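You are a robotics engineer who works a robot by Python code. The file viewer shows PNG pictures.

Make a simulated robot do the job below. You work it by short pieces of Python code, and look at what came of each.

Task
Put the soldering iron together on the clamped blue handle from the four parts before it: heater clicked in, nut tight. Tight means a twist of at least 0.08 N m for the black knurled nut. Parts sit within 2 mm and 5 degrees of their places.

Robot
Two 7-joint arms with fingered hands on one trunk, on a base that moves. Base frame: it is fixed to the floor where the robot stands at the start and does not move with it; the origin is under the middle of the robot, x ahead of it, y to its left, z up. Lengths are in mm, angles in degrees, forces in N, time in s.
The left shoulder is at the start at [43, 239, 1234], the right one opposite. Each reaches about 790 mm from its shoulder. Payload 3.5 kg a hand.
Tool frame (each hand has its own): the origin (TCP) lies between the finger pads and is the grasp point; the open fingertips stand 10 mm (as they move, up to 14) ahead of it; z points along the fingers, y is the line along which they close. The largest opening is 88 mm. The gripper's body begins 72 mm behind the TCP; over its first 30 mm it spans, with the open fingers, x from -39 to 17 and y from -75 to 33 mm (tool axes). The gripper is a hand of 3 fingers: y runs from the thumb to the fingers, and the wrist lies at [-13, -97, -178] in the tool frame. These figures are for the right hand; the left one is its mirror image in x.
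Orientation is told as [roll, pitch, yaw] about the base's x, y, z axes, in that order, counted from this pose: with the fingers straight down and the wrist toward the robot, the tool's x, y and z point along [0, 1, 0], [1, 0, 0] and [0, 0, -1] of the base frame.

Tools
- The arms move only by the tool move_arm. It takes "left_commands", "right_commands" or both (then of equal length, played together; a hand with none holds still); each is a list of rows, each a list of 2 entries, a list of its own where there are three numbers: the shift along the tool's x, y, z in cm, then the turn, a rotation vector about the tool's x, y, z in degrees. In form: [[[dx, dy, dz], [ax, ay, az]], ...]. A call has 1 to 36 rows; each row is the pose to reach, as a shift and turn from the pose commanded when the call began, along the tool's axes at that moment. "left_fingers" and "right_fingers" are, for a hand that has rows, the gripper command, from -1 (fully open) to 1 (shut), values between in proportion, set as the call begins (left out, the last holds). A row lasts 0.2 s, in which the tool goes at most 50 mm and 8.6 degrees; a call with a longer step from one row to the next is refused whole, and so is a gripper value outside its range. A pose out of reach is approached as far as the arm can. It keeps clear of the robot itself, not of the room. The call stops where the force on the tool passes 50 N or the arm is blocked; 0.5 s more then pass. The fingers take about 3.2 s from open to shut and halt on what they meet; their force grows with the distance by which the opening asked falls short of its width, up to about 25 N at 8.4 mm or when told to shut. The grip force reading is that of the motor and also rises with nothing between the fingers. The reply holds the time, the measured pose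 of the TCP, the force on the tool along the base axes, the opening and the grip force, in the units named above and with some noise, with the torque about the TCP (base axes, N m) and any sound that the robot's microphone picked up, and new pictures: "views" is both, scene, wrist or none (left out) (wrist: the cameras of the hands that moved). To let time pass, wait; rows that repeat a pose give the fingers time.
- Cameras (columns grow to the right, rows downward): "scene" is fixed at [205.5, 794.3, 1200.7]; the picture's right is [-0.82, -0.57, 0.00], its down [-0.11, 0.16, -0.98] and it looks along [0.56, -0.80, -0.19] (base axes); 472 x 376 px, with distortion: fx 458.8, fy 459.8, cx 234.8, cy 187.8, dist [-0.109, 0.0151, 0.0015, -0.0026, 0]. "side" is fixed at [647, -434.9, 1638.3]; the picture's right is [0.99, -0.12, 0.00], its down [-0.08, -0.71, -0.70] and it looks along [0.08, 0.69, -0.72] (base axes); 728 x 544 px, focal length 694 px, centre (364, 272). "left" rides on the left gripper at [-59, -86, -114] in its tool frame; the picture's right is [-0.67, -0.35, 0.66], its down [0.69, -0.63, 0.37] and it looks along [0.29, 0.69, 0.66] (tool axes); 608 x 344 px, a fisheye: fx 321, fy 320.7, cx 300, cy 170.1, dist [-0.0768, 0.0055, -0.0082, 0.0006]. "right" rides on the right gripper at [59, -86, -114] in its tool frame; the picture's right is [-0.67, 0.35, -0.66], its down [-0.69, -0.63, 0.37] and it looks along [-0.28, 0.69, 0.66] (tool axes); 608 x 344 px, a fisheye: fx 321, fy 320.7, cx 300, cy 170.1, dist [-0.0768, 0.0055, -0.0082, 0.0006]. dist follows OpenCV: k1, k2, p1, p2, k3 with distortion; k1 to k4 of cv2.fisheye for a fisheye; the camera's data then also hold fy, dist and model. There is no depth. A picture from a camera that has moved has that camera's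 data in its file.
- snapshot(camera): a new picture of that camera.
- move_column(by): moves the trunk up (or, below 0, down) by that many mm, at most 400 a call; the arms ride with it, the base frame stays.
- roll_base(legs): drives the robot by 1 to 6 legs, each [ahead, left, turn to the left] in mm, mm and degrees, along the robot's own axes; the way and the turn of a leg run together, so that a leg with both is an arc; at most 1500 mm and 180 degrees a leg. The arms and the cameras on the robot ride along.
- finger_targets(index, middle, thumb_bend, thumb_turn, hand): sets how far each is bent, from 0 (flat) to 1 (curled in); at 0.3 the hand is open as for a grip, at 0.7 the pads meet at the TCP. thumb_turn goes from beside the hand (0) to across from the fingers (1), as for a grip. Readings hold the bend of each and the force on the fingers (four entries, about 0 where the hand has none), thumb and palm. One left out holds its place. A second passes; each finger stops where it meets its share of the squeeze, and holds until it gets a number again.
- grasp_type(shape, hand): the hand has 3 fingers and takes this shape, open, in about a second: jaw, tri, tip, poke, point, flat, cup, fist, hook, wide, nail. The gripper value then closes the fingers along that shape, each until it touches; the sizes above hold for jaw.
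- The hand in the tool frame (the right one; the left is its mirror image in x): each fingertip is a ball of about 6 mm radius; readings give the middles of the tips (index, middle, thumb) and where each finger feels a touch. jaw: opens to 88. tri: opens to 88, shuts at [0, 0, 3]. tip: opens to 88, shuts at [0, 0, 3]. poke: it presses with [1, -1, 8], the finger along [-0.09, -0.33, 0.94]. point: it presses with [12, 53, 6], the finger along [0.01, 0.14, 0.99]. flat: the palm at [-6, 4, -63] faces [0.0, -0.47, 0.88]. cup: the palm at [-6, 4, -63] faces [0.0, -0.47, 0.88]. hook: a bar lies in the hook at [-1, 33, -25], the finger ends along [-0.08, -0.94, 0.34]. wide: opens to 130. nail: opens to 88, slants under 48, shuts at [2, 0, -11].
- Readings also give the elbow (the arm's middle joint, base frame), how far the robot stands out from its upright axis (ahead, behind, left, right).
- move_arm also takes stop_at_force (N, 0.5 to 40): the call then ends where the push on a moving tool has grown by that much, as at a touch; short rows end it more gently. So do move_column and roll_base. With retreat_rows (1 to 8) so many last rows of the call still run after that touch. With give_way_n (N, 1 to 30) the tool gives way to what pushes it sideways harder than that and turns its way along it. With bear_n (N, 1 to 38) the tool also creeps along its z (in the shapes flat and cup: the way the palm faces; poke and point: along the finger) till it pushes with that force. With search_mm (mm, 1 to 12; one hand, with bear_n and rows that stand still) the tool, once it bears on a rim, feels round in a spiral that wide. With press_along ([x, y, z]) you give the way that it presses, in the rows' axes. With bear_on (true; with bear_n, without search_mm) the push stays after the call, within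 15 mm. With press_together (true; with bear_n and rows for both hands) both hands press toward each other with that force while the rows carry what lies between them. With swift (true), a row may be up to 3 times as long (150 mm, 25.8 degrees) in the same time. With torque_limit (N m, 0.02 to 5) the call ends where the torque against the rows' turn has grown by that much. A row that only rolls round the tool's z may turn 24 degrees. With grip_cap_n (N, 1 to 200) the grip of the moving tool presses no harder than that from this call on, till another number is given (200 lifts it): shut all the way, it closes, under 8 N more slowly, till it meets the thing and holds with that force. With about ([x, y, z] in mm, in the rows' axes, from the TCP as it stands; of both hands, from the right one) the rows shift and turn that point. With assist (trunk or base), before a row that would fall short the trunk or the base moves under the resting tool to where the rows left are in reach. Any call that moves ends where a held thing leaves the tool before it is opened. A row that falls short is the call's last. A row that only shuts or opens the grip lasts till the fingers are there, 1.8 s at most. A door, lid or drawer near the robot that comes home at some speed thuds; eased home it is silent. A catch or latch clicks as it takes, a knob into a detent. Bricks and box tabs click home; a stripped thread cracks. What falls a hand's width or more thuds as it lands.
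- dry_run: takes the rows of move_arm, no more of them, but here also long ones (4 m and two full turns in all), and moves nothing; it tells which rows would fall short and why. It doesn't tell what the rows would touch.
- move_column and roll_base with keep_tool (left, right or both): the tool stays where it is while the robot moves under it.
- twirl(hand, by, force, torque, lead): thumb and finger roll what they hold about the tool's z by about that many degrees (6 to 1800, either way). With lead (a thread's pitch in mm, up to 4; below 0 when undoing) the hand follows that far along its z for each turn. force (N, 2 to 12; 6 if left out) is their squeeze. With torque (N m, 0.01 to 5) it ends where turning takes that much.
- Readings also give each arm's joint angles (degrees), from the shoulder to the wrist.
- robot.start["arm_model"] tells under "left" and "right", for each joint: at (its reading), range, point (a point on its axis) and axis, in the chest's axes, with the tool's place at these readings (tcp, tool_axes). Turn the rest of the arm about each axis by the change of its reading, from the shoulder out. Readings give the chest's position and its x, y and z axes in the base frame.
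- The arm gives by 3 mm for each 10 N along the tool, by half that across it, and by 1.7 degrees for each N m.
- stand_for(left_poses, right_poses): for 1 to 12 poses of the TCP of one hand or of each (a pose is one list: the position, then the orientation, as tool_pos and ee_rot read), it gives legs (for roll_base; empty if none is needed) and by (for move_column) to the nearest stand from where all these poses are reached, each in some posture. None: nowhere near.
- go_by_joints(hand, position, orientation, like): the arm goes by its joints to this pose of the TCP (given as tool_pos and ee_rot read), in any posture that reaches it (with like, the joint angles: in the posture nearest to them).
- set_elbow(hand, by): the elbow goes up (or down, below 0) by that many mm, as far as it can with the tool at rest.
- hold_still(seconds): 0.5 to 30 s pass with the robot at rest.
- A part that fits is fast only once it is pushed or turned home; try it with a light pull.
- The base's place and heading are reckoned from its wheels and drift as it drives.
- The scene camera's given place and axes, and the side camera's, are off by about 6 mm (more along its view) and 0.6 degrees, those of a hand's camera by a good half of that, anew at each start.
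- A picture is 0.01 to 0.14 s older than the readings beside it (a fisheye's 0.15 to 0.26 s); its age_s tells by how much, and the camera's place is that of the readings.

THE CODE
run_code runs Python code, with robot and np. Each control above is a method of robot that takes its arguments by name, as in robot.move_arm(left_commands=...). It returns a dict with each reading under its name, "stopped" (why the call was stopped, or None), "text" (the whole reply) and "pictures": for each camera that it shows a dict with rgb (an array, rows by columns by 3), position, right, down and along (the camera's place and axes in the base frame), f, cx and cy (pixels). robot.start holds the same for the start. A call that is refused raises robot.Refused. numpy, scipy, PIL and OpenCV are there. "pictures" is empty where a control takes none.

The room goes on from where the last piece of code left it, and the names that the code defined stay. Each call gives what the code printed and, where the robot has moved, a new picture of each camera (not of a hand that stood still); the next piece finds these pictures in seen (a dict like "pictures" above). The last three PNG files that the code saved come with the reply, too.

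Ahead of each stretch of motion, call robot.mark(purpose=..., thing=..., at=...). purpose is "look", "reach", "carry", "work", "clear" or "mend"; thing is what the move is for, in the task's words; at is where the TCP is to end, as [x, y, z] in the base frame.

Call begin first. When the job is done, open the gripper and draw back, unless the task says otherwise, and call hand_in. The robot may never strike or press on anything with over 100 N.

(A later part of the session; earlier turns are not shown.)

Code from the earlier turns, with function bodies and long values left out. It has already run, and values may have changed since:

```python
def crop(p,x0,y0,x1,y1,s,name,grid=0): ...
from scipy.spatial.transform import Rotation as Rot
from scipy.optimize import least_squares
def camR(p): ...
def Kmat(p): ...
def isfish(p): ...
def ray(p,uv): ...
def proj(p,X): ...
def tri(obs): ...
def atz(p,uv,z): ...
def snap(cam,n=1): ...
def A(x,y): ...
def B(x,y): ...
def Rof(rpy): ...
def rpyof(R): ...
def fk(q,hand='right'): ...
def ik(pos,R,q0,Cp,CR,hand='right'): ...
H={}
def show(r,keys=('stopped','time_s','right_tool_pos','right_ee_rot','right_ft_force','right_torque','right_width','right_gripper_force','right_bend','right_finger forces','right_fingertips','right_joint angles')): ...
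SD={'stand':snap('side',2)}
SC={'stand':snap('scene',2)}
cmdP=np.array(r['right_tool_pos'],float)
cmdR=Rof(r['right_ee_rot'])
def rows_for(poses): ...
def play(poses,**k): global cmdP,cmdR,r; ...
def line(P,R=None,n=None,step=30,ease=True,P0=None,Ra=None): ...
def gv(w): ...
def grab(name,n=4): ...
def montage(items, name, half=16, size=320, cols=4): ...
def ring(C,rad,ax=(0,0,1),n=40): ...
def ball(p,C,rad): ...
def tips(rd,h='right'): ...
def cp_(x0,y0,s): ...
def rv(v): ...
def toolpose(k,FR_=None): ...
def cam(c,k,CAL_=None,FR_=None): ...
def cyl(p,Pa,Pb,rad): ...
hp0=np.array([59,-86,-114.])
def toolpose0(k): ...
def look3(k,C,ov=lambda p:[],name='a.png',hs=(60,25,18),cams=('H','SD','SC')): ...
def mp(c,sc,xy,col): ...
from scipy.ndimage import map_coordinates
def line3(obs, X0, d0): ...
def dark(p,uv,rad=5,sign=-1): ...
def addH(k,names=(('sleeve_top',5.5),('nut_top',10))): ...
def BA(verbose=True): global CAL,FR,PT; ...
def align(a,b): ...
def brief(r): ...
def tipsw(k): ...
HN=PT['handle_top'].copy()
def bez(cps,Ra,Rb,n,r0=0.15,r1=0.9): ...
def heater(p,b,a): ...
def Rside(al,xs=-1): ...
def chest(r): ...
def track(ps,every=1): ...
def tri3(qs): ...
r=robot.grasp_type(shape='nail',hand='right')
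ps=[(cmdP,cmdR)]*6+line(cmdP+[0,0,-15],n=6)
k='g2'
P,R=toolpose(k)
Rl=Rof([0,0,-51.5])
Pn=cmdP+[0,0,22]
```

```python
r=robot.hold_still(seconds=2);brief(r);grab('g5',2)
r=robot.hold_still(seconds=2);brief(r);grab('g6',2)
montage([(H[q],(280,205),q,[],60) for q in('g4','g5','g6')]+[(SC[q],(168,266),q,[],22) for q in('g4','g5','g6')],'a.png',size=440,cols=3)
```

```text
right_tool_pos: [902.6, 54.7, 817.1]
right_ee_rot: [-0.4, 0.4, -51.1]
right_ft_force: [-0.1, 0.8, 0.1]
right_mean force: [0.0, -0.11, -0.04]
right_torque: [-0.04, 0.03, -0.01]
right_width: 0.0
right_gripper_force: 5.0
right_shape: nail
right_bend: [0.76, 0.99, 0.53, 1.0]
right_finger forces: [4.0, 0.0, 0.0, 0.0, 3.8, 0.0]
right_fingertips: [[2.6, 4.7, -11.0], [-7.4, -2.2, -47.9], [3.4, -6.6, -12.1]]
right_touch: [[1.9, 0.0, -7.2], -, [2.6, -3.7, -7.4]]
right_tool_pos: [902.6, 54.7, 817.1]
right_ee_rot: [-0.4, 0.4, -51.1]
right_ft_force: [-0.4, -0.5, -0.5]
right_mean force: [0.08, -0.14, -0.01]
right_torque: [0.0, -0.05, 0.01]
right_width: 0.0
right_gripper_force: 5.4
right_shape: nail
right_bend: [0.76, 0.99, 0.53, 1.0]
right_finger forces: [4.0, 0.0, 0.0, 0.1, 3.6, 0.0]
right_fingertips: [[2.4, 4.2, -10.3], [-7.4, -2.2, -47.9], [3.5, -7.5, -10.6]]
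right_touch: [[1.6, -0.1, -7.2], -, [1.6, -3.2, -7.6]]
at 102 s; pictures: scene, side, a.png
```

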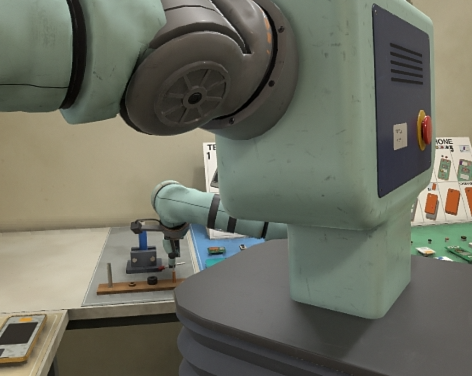

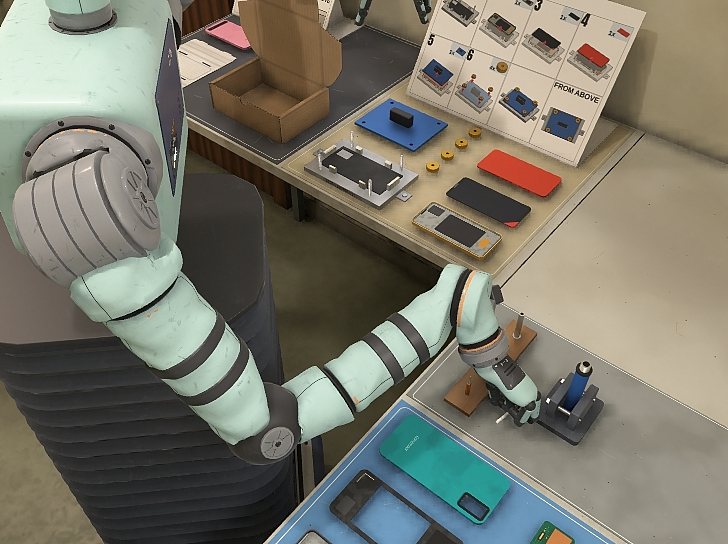

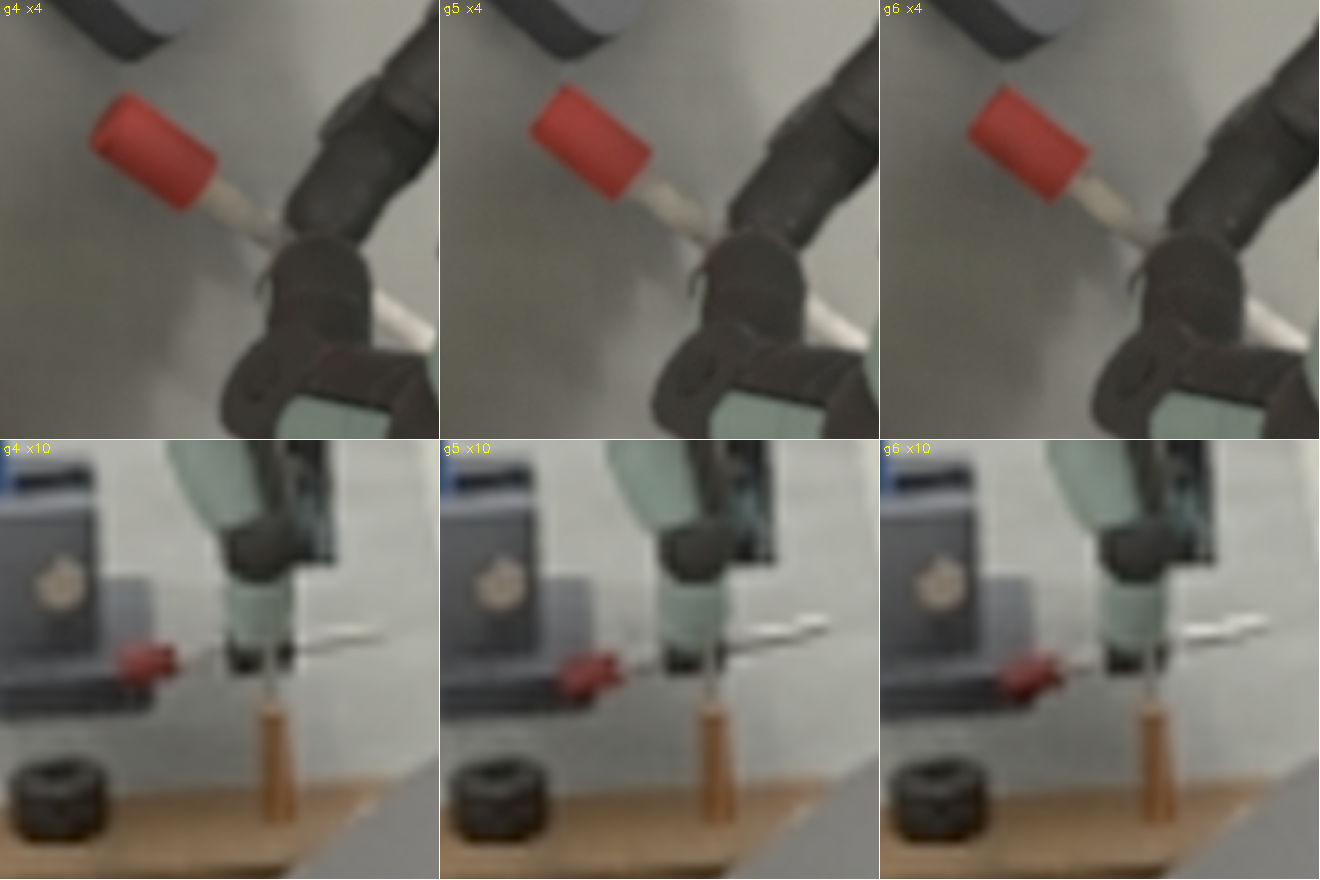

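```python
k='g6';P,R=toolpose(k)
def tp_(c,sc,xy,col,row=0): return np.array(c)+(np.array(xy)-[440*col+220,440*row+220])/sc
ob=[(cam('H',k),tp_((280,205),3.667,xy,2)) for xy in[(987,110),(1028,144),(1070,177),(1120,214),(1285,337)]]+[(cam('SC',k),tp_((168,266),10,xy,2,1)) for xy in[(1030,680),(1200,638),(1255,625)]]
def lineN(obs,X0,d0):
    rs=[ray(p,uv) for p,uv in obs];d0=np.array(d0,float)/np.linalg.norm(d0);a=np.cross(d0,[.3,.5,.8]);a/=np.linalg.norm(a);b=np.cross(d0,a)
    g=lambda x:(X0+a*x[0]+b*x[1],d0+a*x[2]+b*x[3])
    def f(x):
        X,d=g(x);return [(X-o)@np.cross(d,v)/np.linalg.norm(np.cross(d,v)) for o,v in rs]
    s=least_squares(f,np.zeros(4));X,d=g(s.x);return X,d/np.linalg.norm(d),s.fun
def online(p,uv,X,d):
    o,v=ray(p,uv);t=np.linalg.lstsq(np.c_[d,-v],o-X,rcond=None)[0];return X+d*t[0]
X,d,e=lineN(ob,P+R@[2,-1.7,-7.3],-R[:,0]);Bb=online(*ob[0],X,d);print(e,R.T@(X-P),R.T@d,R.T@(Bb-P))
aT=R.T@d;bT=R.T@(Bb-P)
look3(k,X,lambda p:heater(p,Bb,d),hs=(70,30,22))
Rs=align(Rside(-70)@aT,[0,0,1])@Rside(-70);print(Rs,rpyof(Rs),np.degrees(Rot.from_matrix(cmdR.T@Rs).magnitude()))
print('cam',Rs@hp0,'wrist',Rs@[-13,-97,-178])
Pt=np.array([925,48,965.])
ps=bez([cmdP,cmdP+[0,0,80],Pt+[-15,0,-10],Pt],cmdR,Rs,26,0.1,1)
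print(robot.dry_run(right_commands=rows_for(ps+[(HN+[0,0,-10]-Rs@bT,Rs)]))['text']);track(ps,5)
```

```text
[-0.14  0.06  0.12  0.   -0.04  0.02 -0.06  0.05] [ 2.    0.01 -5.2 ] [-0.97 -0.05 -0.22] [31.08  1.62  1.43]
H centre [300.88 215.03] scale 3.142857142857143
SD centre [509.72 412.81] scale 7.333333333333333
SC centre [171.57 265.44] scale 10.0
[[-0.13  0.94  0.33]
 [ 0.19  0.35 -0.92]
 [-0.97 -0.05 -0.22]] [-77.15   3.09  20.35] 102.79118200925788
cam [-125.35   86.05  -27.49] wrist [-147.51  127.31   57.4 ]
every row is in reach
right fingertips at the last pose, as now bent (base frame): [[992.0, 66.0, 938.0], [975.0, 97.0, 957.0], [981.0, 63.0, 939.0]]
0 [903.  54. 819.] [  23.   15.  -22.   91.   24. -116.  113.] 0.0 [580.  -7. 961.]
5 [903.  54. 849.] [  24.   14.  -21.   95.   25. -123.  111.] 0.0 [586.  -2. 963.]
10 [906.  52. 899.] [  30.   17.  -30.   97.   25. -134.   97.] 0.0 [611. -10. 978.]
15 [913.  50. 941.] [  36.   25.  -45.  100.   25. -137.   80.] 0.0 [ 637.  -41. 1006.]
20 [921.  48. 961.] [  43.   35.  -60.  104.   25. -133.   66.] 0.0 [ 658.  -74. 1043.]
25 [925.  48. 965.] [  46.   38.  -67.  105.   24. -129.   59.] 0.0 [ 667.  -87. 1062.]
at 102 s; pictures: scene, side, a.png
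```

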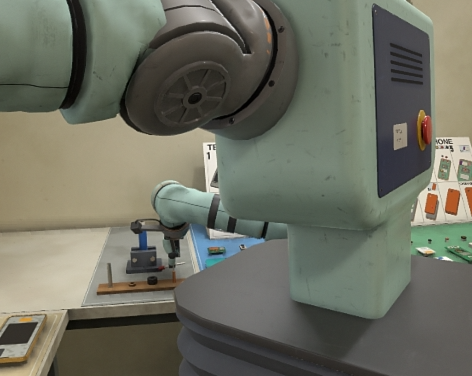

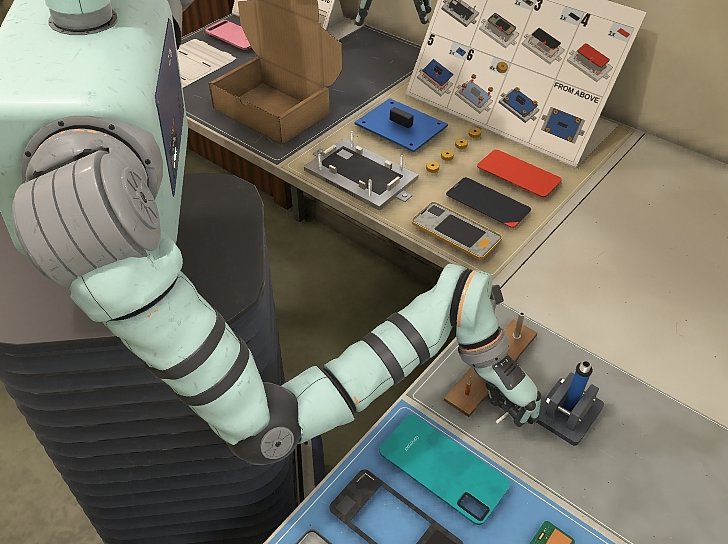

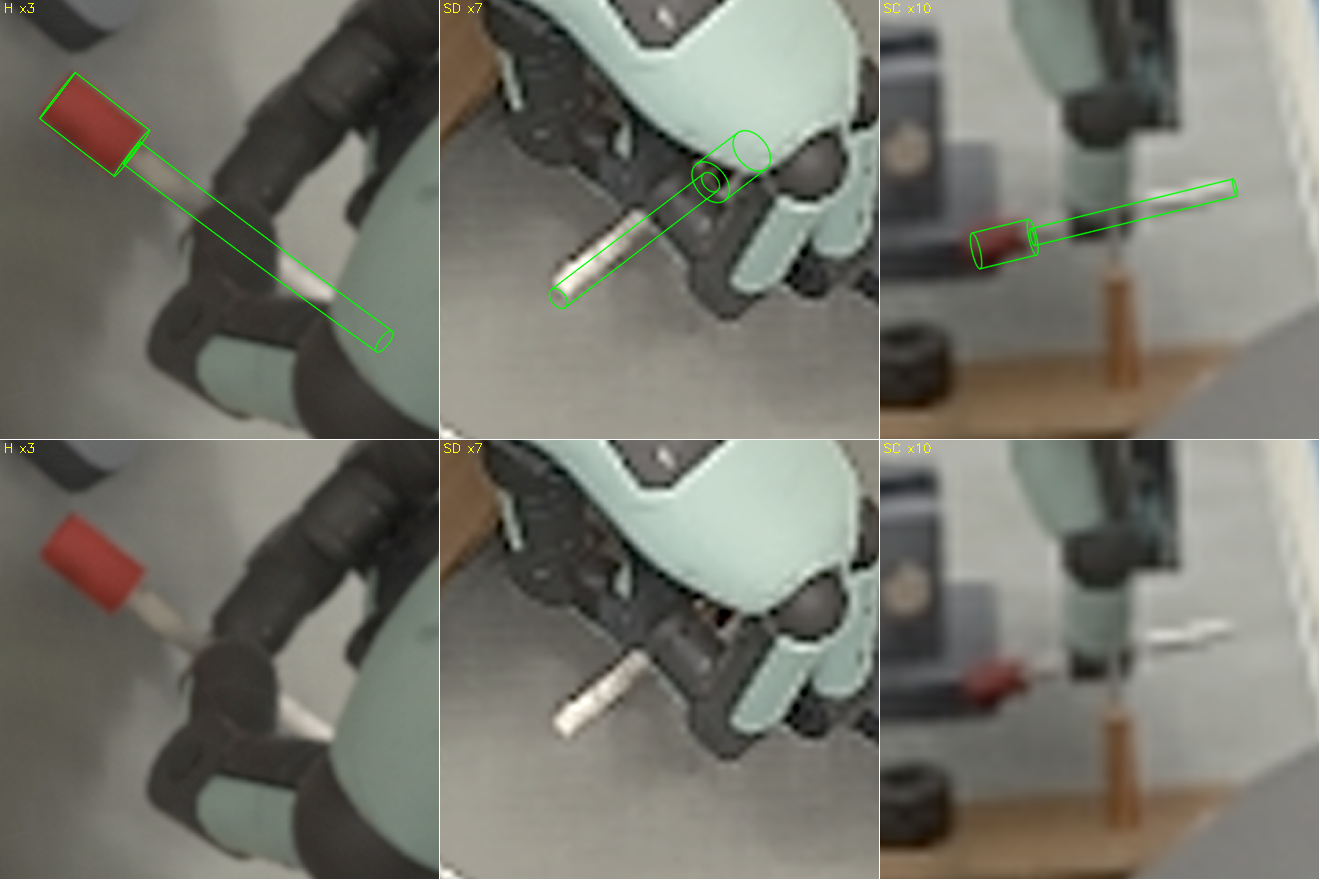

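```python
aT=np.array([-0.985,-0.07,-0.15]);aT/=np.linalg.norm(aT)
Rs=align(Rside(-70)@aT,[0,0,1])@Rside(-70)
Pt=np.array([930,52,958.])
ps=bez([cmdP,cmdP+[0,0,80],Pt+[-18,0,-10],Pt],cmdR,Rs,24,0.1,1)
robot.mark(purpose="carry",thing="heater",at=[990,59,940])
play(ps+ps[-1:]*2);grab('g7');k='g7';P,R=toolpose(k);print(P,cmdP)
look3(k,P+[15,5,-15],lambda p:[proj(p,ring(HN,4.3)),proj(p,ring(HN,6))]+[proj(p,[P+R@[2,-1.7,-7.3]+[0,0,z] for z in range(-30,31,5)])],hs=(110,50,28))
```

```text
time_s: 107.4
right_tool_pos: [931.6, 51.9, 957.4]
right_ee_rot: [-81.6, 4.0, 20.3]
right_ft_force: [0.6, -0.4, -0.3]
right_mean force: [0.36, -0.32, -0.17]
right_torque: [0.01, -0.02, -0.05]
right_width: 0.0
right_gripper_force: 4.9
right_shape: nail
right_bend: [0.76, 0.99, 0.53, 1.0]
right_finger forces: [4.7, 0.0, 0.0, 0.0, 4.4, 0.0]
right_fingertips: [[2.4, 4.2, -10.3], [-7.4, -2.2, -47.9], [2.1, -5.8, -10.7]]
right_touch: [[1.1, 1.0, -5.7], -, [2.2, -3.0, -8.3]]
right_joint angles: [47.3, 36.6, -70.1, 101.5, 21.3, -129.6, 59.1]
right_elbow: [672.2, -78.1, 1063.2]
right joints allow a turn about the tool's z of: [100.0, -160.0]
[930.77  51.77 957.57] [930.  52. 958.]
H centre [286.55 180.13] scale 2.0
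SD centre [556.51 356.32] scale 4.4
SC centre [155.27 212.76] scale 7.857142857142857
at 107 s; pictures: scene, right, side, a.png
```

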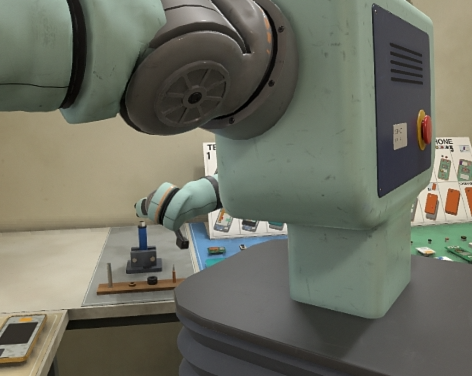

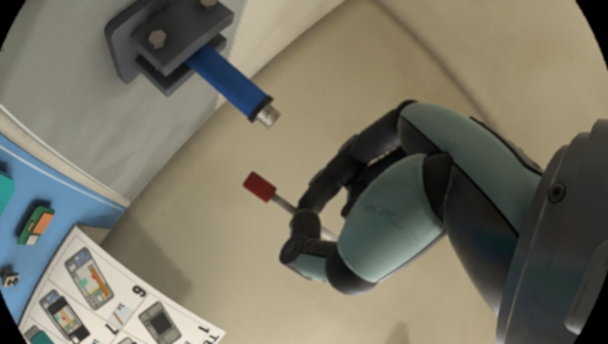

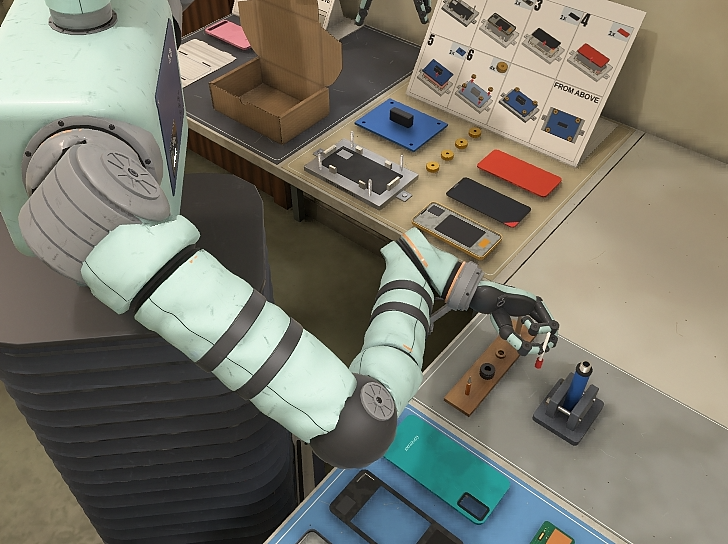

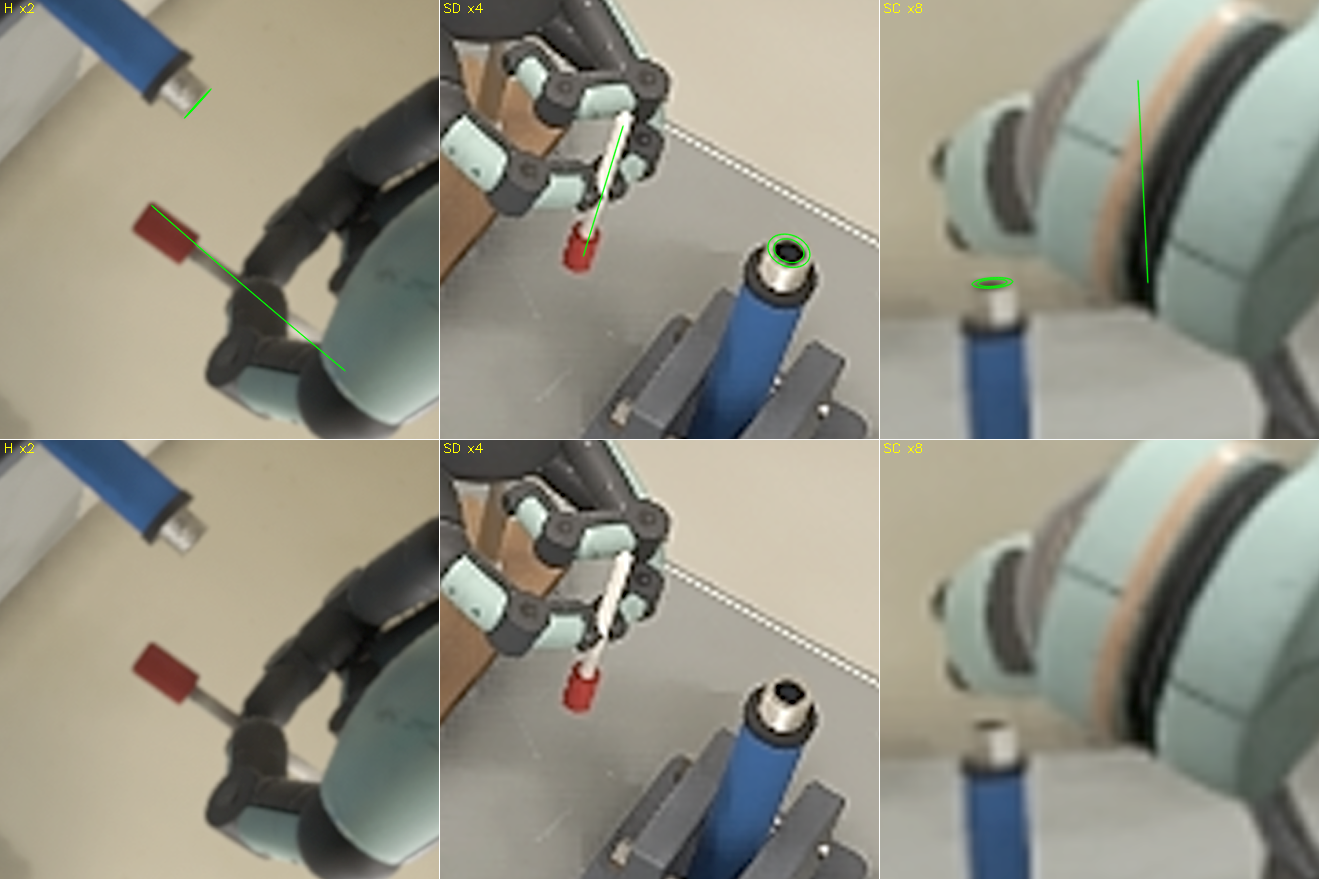

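```python
def edge_at(p,uv,n,w):
    t=np.arange(-w-1,w+1.01,.1);tg=np.array([-n[1],n[0]]);im=p['rgb'].astype(float)
    x0=int(max(0,uv[0]-w-8));y0=int(max(0,uv[1]-w-8));sub=im[y0:int(uv[1]+w+9),x0:int(uv[0]+w+9)]
    pr=np.mean([[map_coordinates(sub[...,c],[uv[1]-y0+t*n[1]+s*tg[1],uv[0]-x0+t*n[0]+s*tg[0]],order=3,mode='nearest') for c in range(3)] for s in(-.6,0,.6)],0)
    g=np.sqrt((np.gradient(pr,.1,axis=1)**2).sum(0));i=10+np.argmax((g*np.exp(-(t/(1.5*w))**2))[10:-10])
    lo=hi=i
    while lo>0 and g[lo]>.6*g[i]: lo-=1
    while hi<len(t)-1 and g[hi]>.6*g[i]: hi+=1
    ww=np.clip(g[lo:hi+1]-.6*g[i],0,None);return (ww*t[lo:hi+1]).sum()/ww.sum(),g[i]
def mpt(p,b,a,h,rad,ang):
    C=b+a*h;v=p['position']-C;v=v-a*(v@a);v/=np.linalg.norm(v);s=np.cross(a,v)
    return C+rad*(np.cos(ang)*v+np.sin(ang)*s)
def feats(c,kind,rad,h0,h1=None,n=5):
    if kind=='side': return [(c,'side',rad,h,sg*np.pi/2) for h in np.linspace(h0,h1,n) for sg in(-1,1)]
    rg={'near':(-.9,.9),'far':(np.pi-.9,np.pi+.9),'all':(0,2*np.pi*(1-1/n))}[kind]
    return [(c,'rim',rad,h0,t) for t in np.linspace(*rg,n)]
def fitcyl(cams,F,b,a,tilt=True,ws=(3,2,1.5),prior=None,minG=6,verbose=True):
    b=np.array(b,float);a=np.array(a,float)/np.linalg.norm(a);keys=sorted({(f[0],f[2]) for f in F});dr=np.zeros(len(keys));b00=b.copy()
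    for w in ws:
        E=[]
        for c,kind,rad,h,ang in F:
            p=cams[c];j=keys.index((c,rad));rr=rad+dr[j];uv=proj(p,mpt(p,b,a,h,rr,ang))
            t=proj(p,mpt(p,b,a,h+.1,rr,ang) if kind=='side' else mpt(p,b,a,h,rr,ang+.02))-uv;n=np.array([-t[1],t[0]])/np.linalg.norm(t)
            ww=min(w,max(.8,.8*rad*p['f']/np.linalg.norm(b-p['position'])))
            s,g=edge_at(p,uv,n,ww)
            if g>minG: E.append((c,j,rad,h,ang,uv+s*n,n,min(1,g/25)))
        e1=np.cross(a,[.1,1,.2]);e1/=np.linalg.norm(e1);e2=np.cross(a,e1)
        def g_(x):
            aa=a+(e1*x[3]+e2*x[4])/50*tilt;return b+x[:3],aa/np.linalg.norm(aa),dr+x[5:]
        def f(x):
            bb,aa,d=g_(x)
            return np.r_[[wt*n@(proj(cams[c],mpt(cams[c],bb,aa,h,rad+d[j],ang))-uv) for c,j,rad,h,ang,uv,n,wt in E],d*.3,x[3:5]*.01,(bb-b00)*(.01 if prior is None else np.array(prior))]
        s=least_squares(f,np.zeros(5+len(keys)),loss='soft_l1',f_scale=.25);b,a,dr=g_(s.x)
    if verbose: print('fit',b,'tilt',np.degrees(a[:2]),'rms %.2f'%np.sqrt(np.mean(s.fun[:len(E)]**2)),len(E),'/',len(F),{k:round(k[1]+d,2) for k,d in zip(keys,dr.tolist())})
    return b,a,[(e[0],e[5]) for e in E]
def Fheater(top=True):
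    return feats('H','side',4.1,2,12)+feats('H','side',2,16,22,4)+feats('H','near',4.1,0)+feats('SD','side',4.1,2,11)+feats('SD','near',4.1,0)+(feats('SD','side',2,40,59,6) if top else [])
Fhandle=feats('H','side',6,-9,-2,4)+feats('H','side',10,-60,-20,6)+feats('H','near',6,0)+feats('SD','all',4.2,0,n=10)+feats('SD','side',10,-60,-28,6)
def showfit(k,C,ovf,E=(),hs=(45,18),name='a.png',cams=('H','SD'),size=560):
    it=[]
    for c,hf in zip(cams,hs):
        p=cam(c,k);it.append((p,proj(p,C),c,ovf(p)+[e[1] for e in E if e[0]==c],hf));print(c,'centre',proj(p,C),'scale',size/2/hf)
    it+=[(a,b,c,[],e) for a,b,c,d,e in it];montage(it,name,size=size,cols=len(cams))
k='g7';cs={c:cam(c,k) for c in('H','SD','SC')};cH,cD=[286.55,180.13],[556.51,356.32]
ob=[(cs['H'],mp(cH,2,xy,0)) for xy in[(143,216),(190,250),(305,328)]]+[(cs['SD'],mp(cD,4.4,xy,1)) for xy in[(580,255),(608,170),(624,120)]]
X,d,e=lineN(ob,P+R@[2,-1.7,-7.3],[0,0,1]);Bb=online(*ob[0],X,d)
b,a,E1=fitcyl(cs,Fheater(),Bb,d)
hb,ha,E2=fitcyl(cs,Fhandle,HN+[0,0,-1],[0,0,1],tilt=False)
bT=R.T@(b-P);aT=R.T@a;print(bT,aT)
showfit(k,(b+hb)/2+[0,0,5],lambda p:[],E1+E2,hs=(85,45))
```

```text
fit [923.68  56.14 926.25] tilt [4.05 4.52] rms 0.18 50 / 50 {('H', 2): 1.6, ('H', 4.1): 3.95, ('SD', 2): 1.91, ('SD', 4.1): 3.86}
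fit [990.61  58.68 917.48] tilt [0. 0.] rms 0.58 47 / 47 {('H', 6): 5.33, ('H', 10): 9.16, ('SD', 4.2): 4.27, ('SD', 10): 9.33}
[32.23 -2.94 -1.89] [-0.98  0.02 -0.19]
H centre [269.9  150.68] scale 3.2941176470588234
SD centre [562.55 362.5 ] scale 6.222222222222222
at 107 s; pictures: a.png
```

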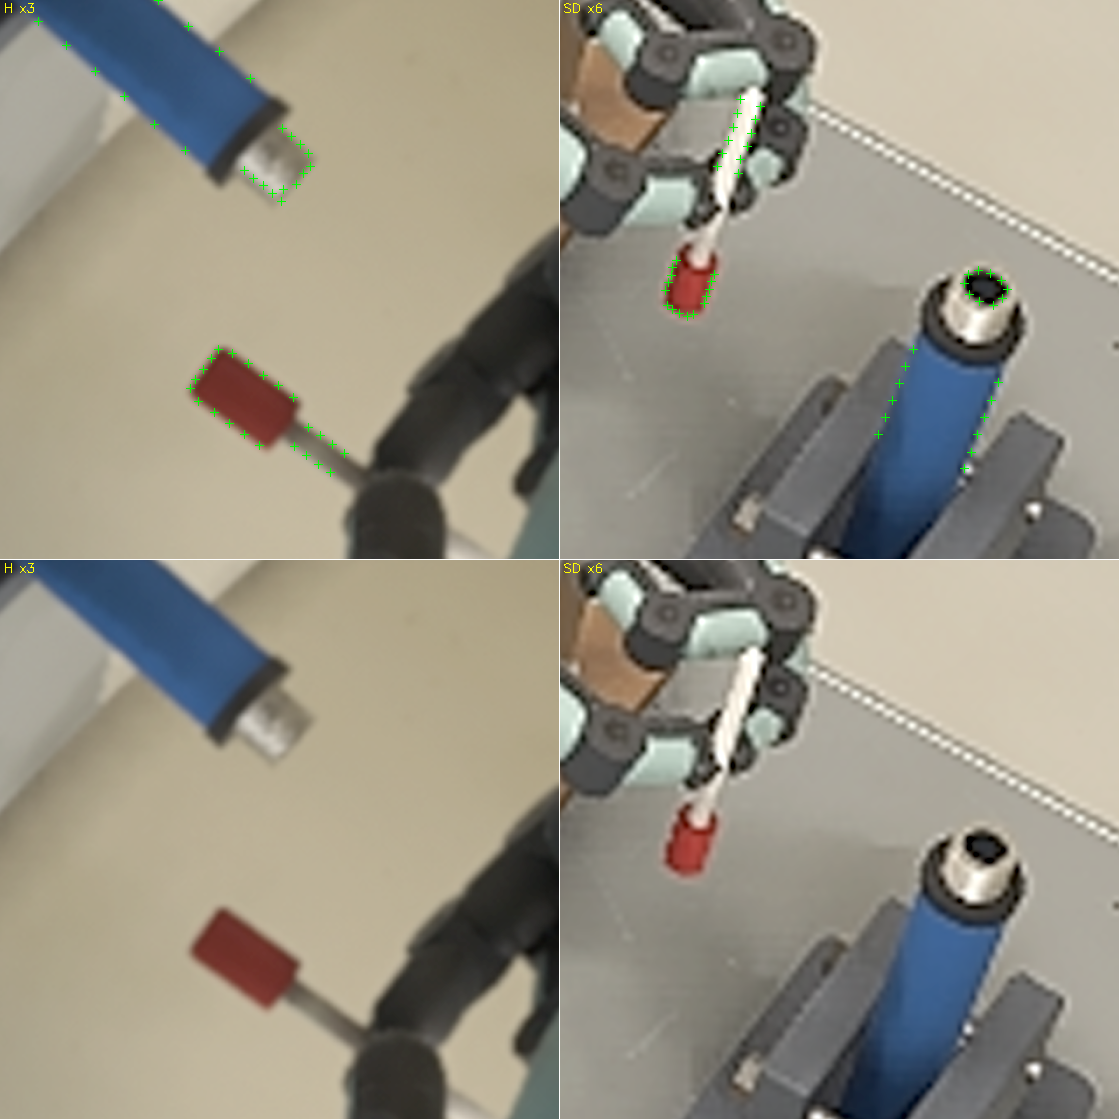

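```python
def goal(k,b,a,target,axis=(0,0,1),gain=1):
    P,R=toolpose(k);Q=Rot.from_rotvec(Rot.from_matrix(align(a,axis)).as_rotvec()*gain).as_matrix()
    return np.array(target)+Q@(P-b)+(cmdP-P),Q@cmdR
Pn,Rn=goal(k,b,a,hb+[0,0,3.5])
ps=bez([cmdP,Pn+[-5,0,6],Pn],cmdR,Rn,8,0,.8)
play(ps+ps[-1:]*2)
Fhandle=feats('H','side',5.8,-8,-2,3)+feats('H','side',9.3,-40,-17,8)+feats('H','near',5.8,0)+feats('SD','all',4.25,0,n=12)
def meas(k,Fo,sdref='g7'):
    global b,a,hb,bT,aT,P,R,E1,E2
    grab(k,5);P,R=toolpose(k);cs={c:cam(c,k) for c in('H','SD','SC')}
    b,a,E1=fitcyl(cs,Fo,P+R@bT,R@aT)
    hb,ha,E2=fitcyl({'H':cs['H'],'SD':cam('SD',sdref)},Fhandle,HN,[0,0,1],tilt=False)
    bT=R.T@(b-P);aT=R.T@a;print('tool',bT,aT,'P',P,'cmd',cmdP,'\nREL',b-hb)
HN=hb.copy()
meas('i1',Fheater());k='i1'
showfit(k,(b+hb)/2+[0,0,5],lambda p:[],E1+E2,hs=(55,24))
```

```text
time_s: 109.4
right_tool_pos: [994.7, 52.2, 952.7]
right_ee_rot: [-78.8, -1.5, 20.7]
right_ft_force: [0.2, 0.7, 0.3]
right_mean force: [0.19, 0.17, -0.24]
right_torque: [0.02, -0.05, 0.03]
right_width: 0.0
right_gripper_force: 4.8
right_shape: nail
right_bend: [0.76, 0.99, 0.53, 1.0]
right_finger forces: [4.7, 0.0, 0.0, 0.1, 4.4, 0.0]
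right_fingertips: [[2.4, 4.2, -10.3], [-7.4, -2.2, -47.9], [2.1, -5.8, -10.7]]
right_touch: [[1.0, -0.4, -5.7], -, [1.4, -3.2, -7.8]]
right_joint angles: [55.2, 34.6, -73.7, 87.4, 18.4, -114.9, 61.5]
right_elbow: [700.7, -56.3, 1086.5]
right joints allow a turn about the tool's z of: [80.0, -120.0]
fit [990.95  58.87 921.52] tilt [0.02 0.2 ] rms 0.20 50 / 50 {('H', 2): 1.66, ('H', 4.1): 3.97, ('SD', 2): 1.89, ('SD', 4.1): 4.11}
fit [991.3   59.7  917.25] tilt [0. 0.] rms 0.40 39 / 39 {('H', 5.8): 6.11, ('H', 9.3): 9.33, ('SD', 4.25): 4.25}
tool [32.17 -2.47 -1.17] [-0.98  0.03 -0.2 ] P [995.16  52.54 952.9 ] cmd [994.72  52.06 952.72] 
REL [-0.35 -0.83  4.27]
H centre [252.1  180.37] scale 5.090909090909091
SD centre [587.35 359.87] scale 11.666666666666666
at 109 s; pictures: scene, right, side, a.png
```

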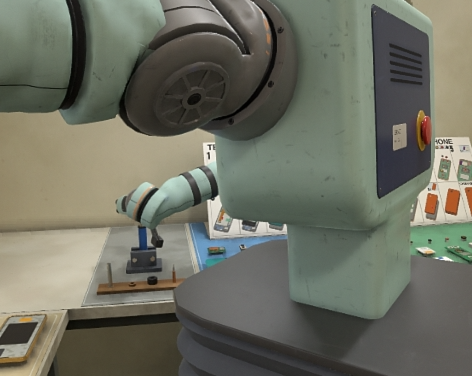

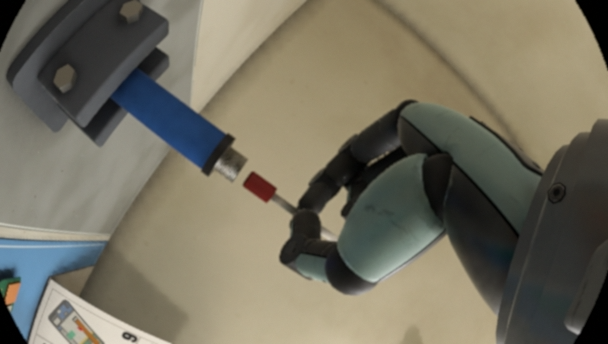

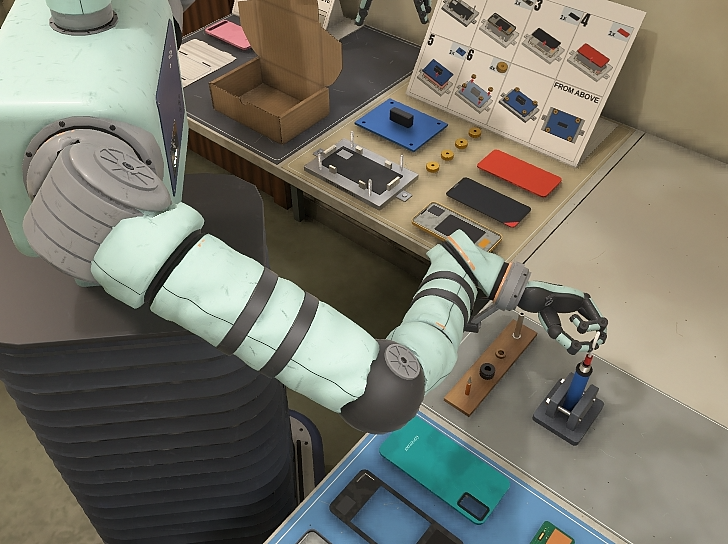

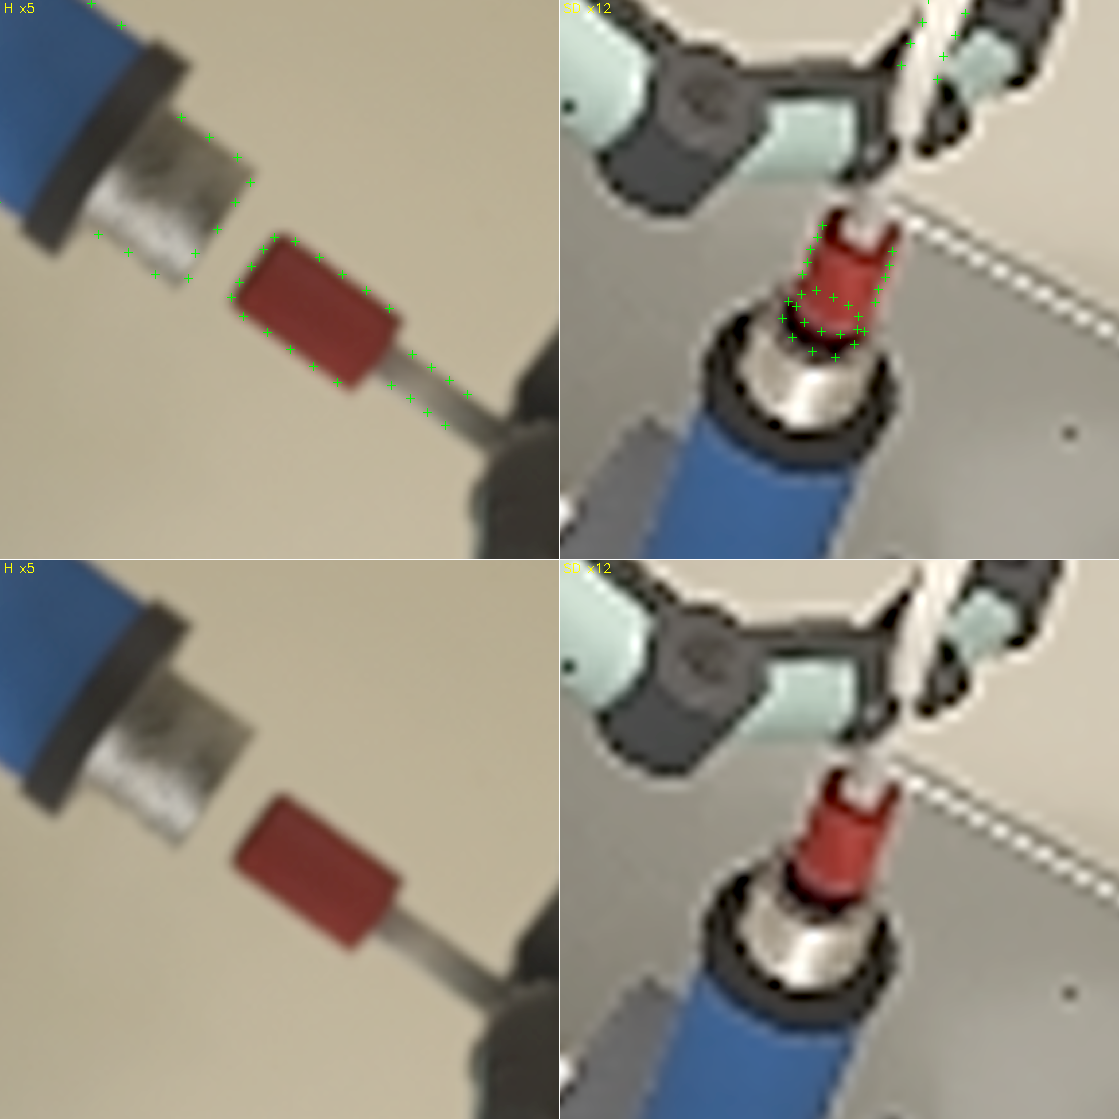

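```python
rel=b-hb
Pn=cmdP-rel+[0,0,0.8]
play([((cmdP+Pn)/2,cmdR),(Pn,cmdR),(Pn,cmdR)],stop_at_force=2)
meas('i2',Fheater());k='i2'
showfit(k,(b+hb)/2+[0,0,5],lambda p:[],E1+E2,hs=(55,24))
```

```text
time_s: 110.2
right_tool_pos: [995.7, 52.7, 949.0]
right_ee_rot: [-78.8, -1.5, 20.7]
right_ft_force: [-0.1, 0.4, 0.0]
right_torque: [0.01, 0.0, -0.02]
right_width: 0.0
right_gripper_force: 4.7
right_shape: nail
right_bend: [0.76, 0.99, 0.53, 1.0]
right_finger forces: [4.6, 0.1, 0.1, 0.0, 4.4, 0.1]
right_fingertips: [[2.4, 4.2, -10.3], [-7.4, -2.2, -47.9], [2.1, -5.8, -10.7]]
right_touch: [[1.0, 0.3, -6.6], -, [1.5, -2.8, -7.2]]
right_joint angles: [55.0, 34.2, -73.9, 86.7, 18.1, -114.6, 61.7]
right_elbow: [698.7, -55.5, 1085.1]
right joints allow a turn about the tool's z of: [80.0, -120.0]
fit [990.84  59.23 918.13] tilt [-0.08  0.24] rms 0.62 50 / 50 {('H', 2): 1.65, ('H', 4.1): 3.98, ('SD', 2): 1.86, ('SD', 4.1): 4.28}
fit [991.13  59.52 916.37] tilt [0. 0.] rms 0.23 39 / 39 {('H', 5.8): 6.13, ('H', 9.3): 9.3, ('SD', 4.25): 4.29}
tool [32.17 -2.44 -1.13] [-0.98  0.03 -0.2 ] P [994.98  52.93 949.52] cmd [995.07  52.89 949.25] 
REL [-0.29 -0.29  1.76]
H centre [254.08 182.45] scale 5.090909090909091
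SD centre [586.83 360.82] scale 11.666666666666666
at 110 s; pictures: scene, right, side, a.png
```

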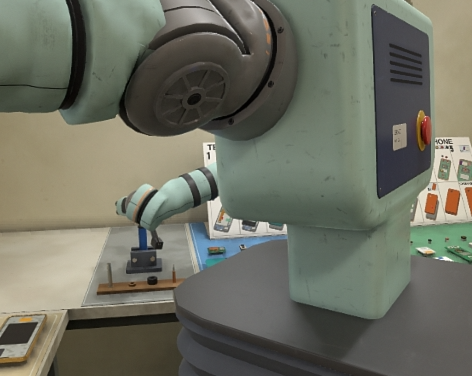

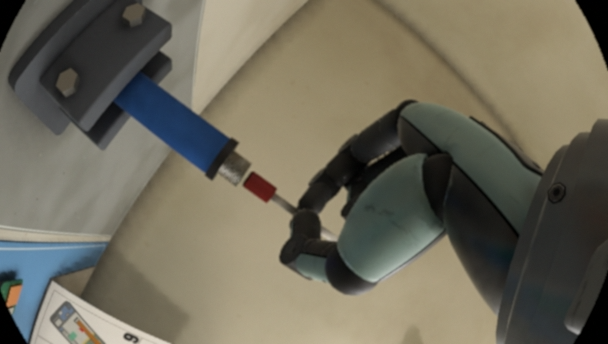

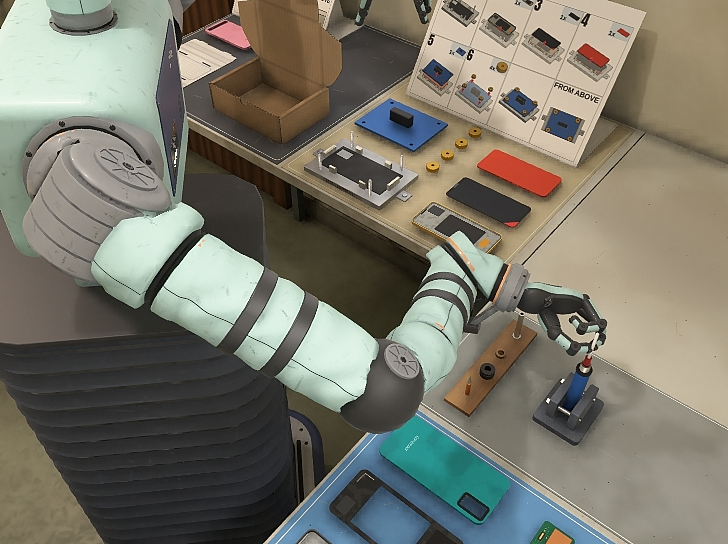

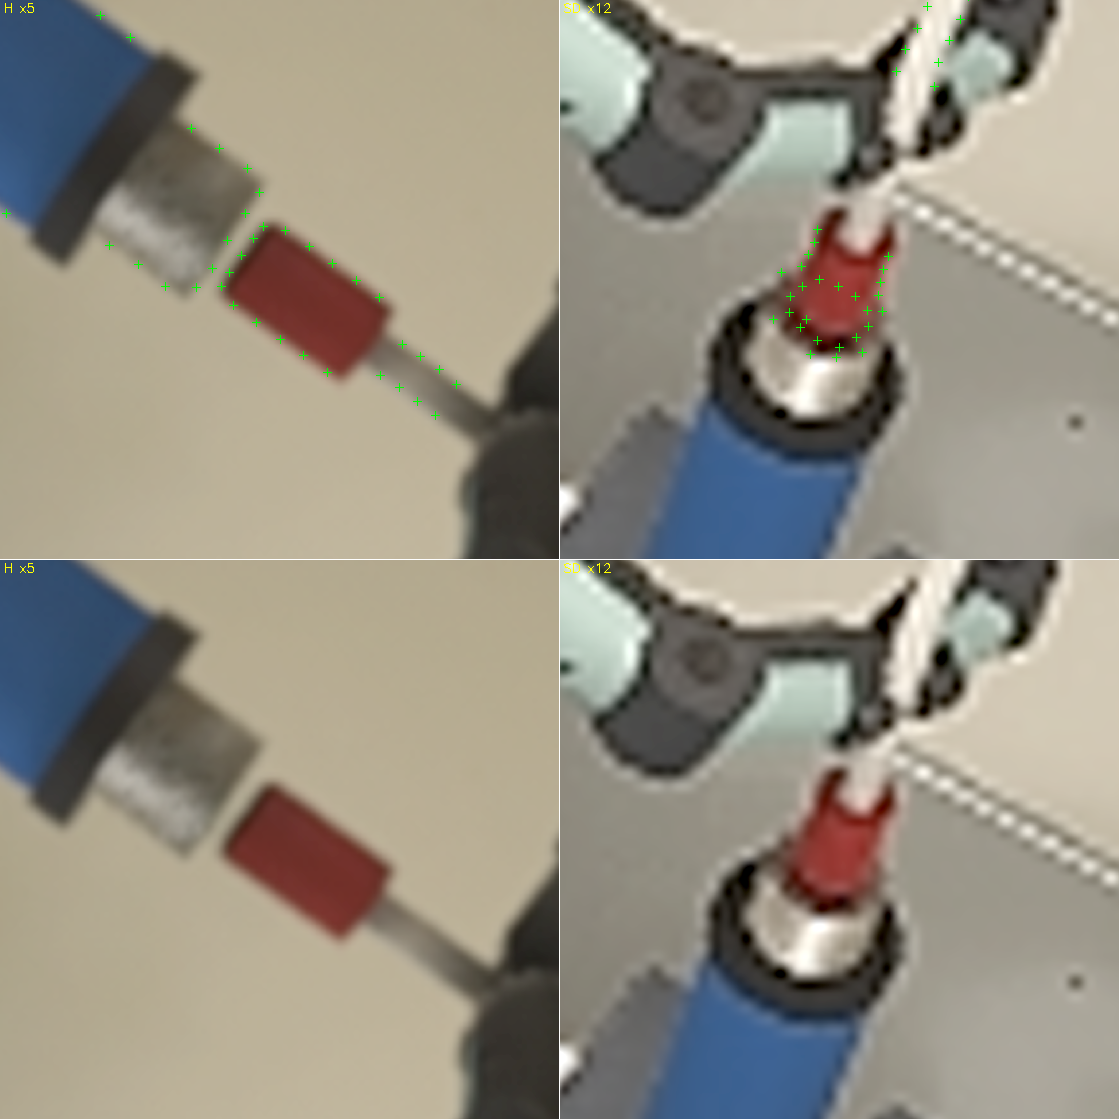

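```python
P0_=cmdP+[0.3,0.3,0]
play([(P0_+[0,0,-z],cmdR) for z in(0.7,1.5,2.5,3.5,4.5,5.5,5.5)],stop_at_force=2)
grab('i3');k='i3'
showfit(k,hb+[0,0,5],lambda p:[],hs=(55,24),size=440)
```

```text
time_s: 111.8
right_tool_pos: [994.2, 54.2, 944.3]
right_ee_rot: [-78.8, -1.5, 20.7]
right_ft_force: [-0.2, -0.4, 0.6]
right_torque: [-0.02, 0.03, -0.02]
right_width: 0.0
right_gripper_force: 4.9
right_shape: nail
right_bend: [0.76, 0.99, 0.53, 1.0]
right_finger forces: [4.5, 0.0, 0.0, 0.1, 4.6, 0.0]
right_fingertips: [[2.4, 4.2, -10.3], [-7.4, -2.2, -47.9], [2.1, -5.8, -10.7]]
right_touch: [[0.5, 0.8, -6.7], -, [1.9, -3.0, -8.1]]
right_joint angles: [54.8, 33.6, -74.3, 85.7, 17.5, -114.2, 62.0]
right_elbow: [697.0, -52.6, 1080.4]
right joints allow a turn about the tool's z of: [80.0, -120.0]
H centre [260.86 189.03] scale 4.0
SD centre [586.75 361.13] scale 9.166666666666666
at 112 s; pictures: scene, right, side, a.png
```

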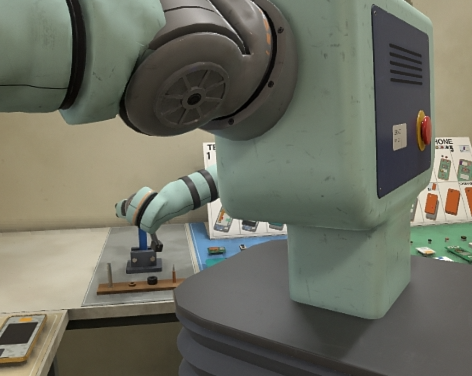

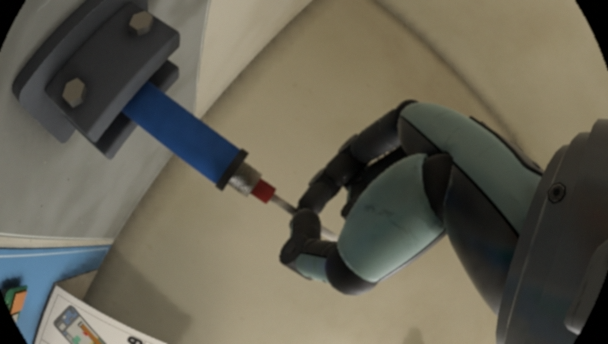

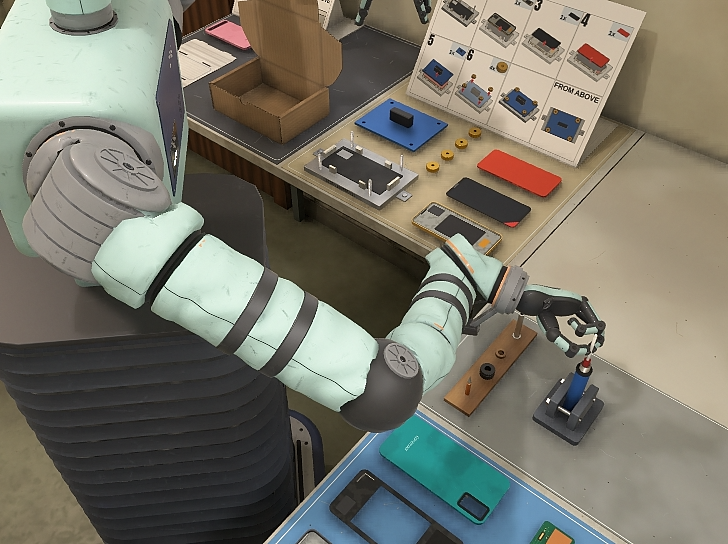

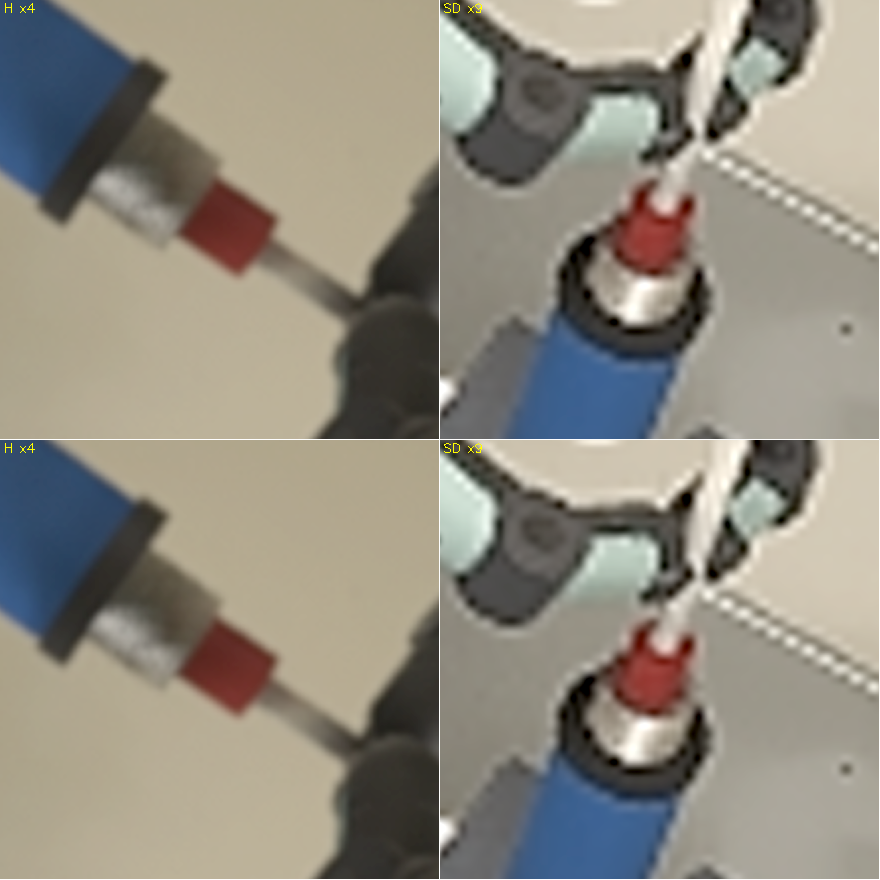

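```python
robot.mark(purpose="work",thing="heater",at=[995,53,932])
P0_=cmdP.copy()
play([(P0_+[0,0,-z],cmdR) for z in(2,4,6,7.5,9,10.5,12,13.5)],stop_at_force=3.5)
grab('i4');k='i4'
showfit(k,hb+[0,0,10],lambda p:[],hs=(55,24),size=440)
```

```text
time_s: 114.0
right_tool_pos: [995.3, 53.9, 933.1]
right_ee_rot: [-78.7, -1.5, 20.7]
right_ft_force: [0.0, -0.7, -1.5]
right_torque: [-0.01, 0.0, -0.02]
right_width: 0.0
right_gripper_force: 4.8
right_shape: nail
right_bend: [0.76, 0.99, 0.53, 1.0]
right_finger forces: [4.4, 0.1, 0.1, 0.0, 5.1, 0.0]
right_fingertips: [[2.4, 4.2, -10.3], [-7.4, -2.2, -47.9], [1.0, -6.9, -10.9]]
right_touch: [[-0.2, -0.2, -6.2], -, [0.1, -2.8, -6.9]]
right_joint angles: [55.1, 33.0, -76.2, 83.8, 17.5, -113.3, 63.7]
right_elbow: [698.9, -51.5, 1079.4]
right joints allow a turn about the tool's z of: [70.0, -120.0]
heard: snap
stopped in row 8 (right hand): the force on the tool changed by as much as was asked; the commanded pose now lies on the row's line, as far along as the tool got
H centre [291.28 210.31] scale 4.0
SD centre [587.65 358.79] scale 9.166666666666666
at 114 s; pictures: scene, right, side, a.png
```

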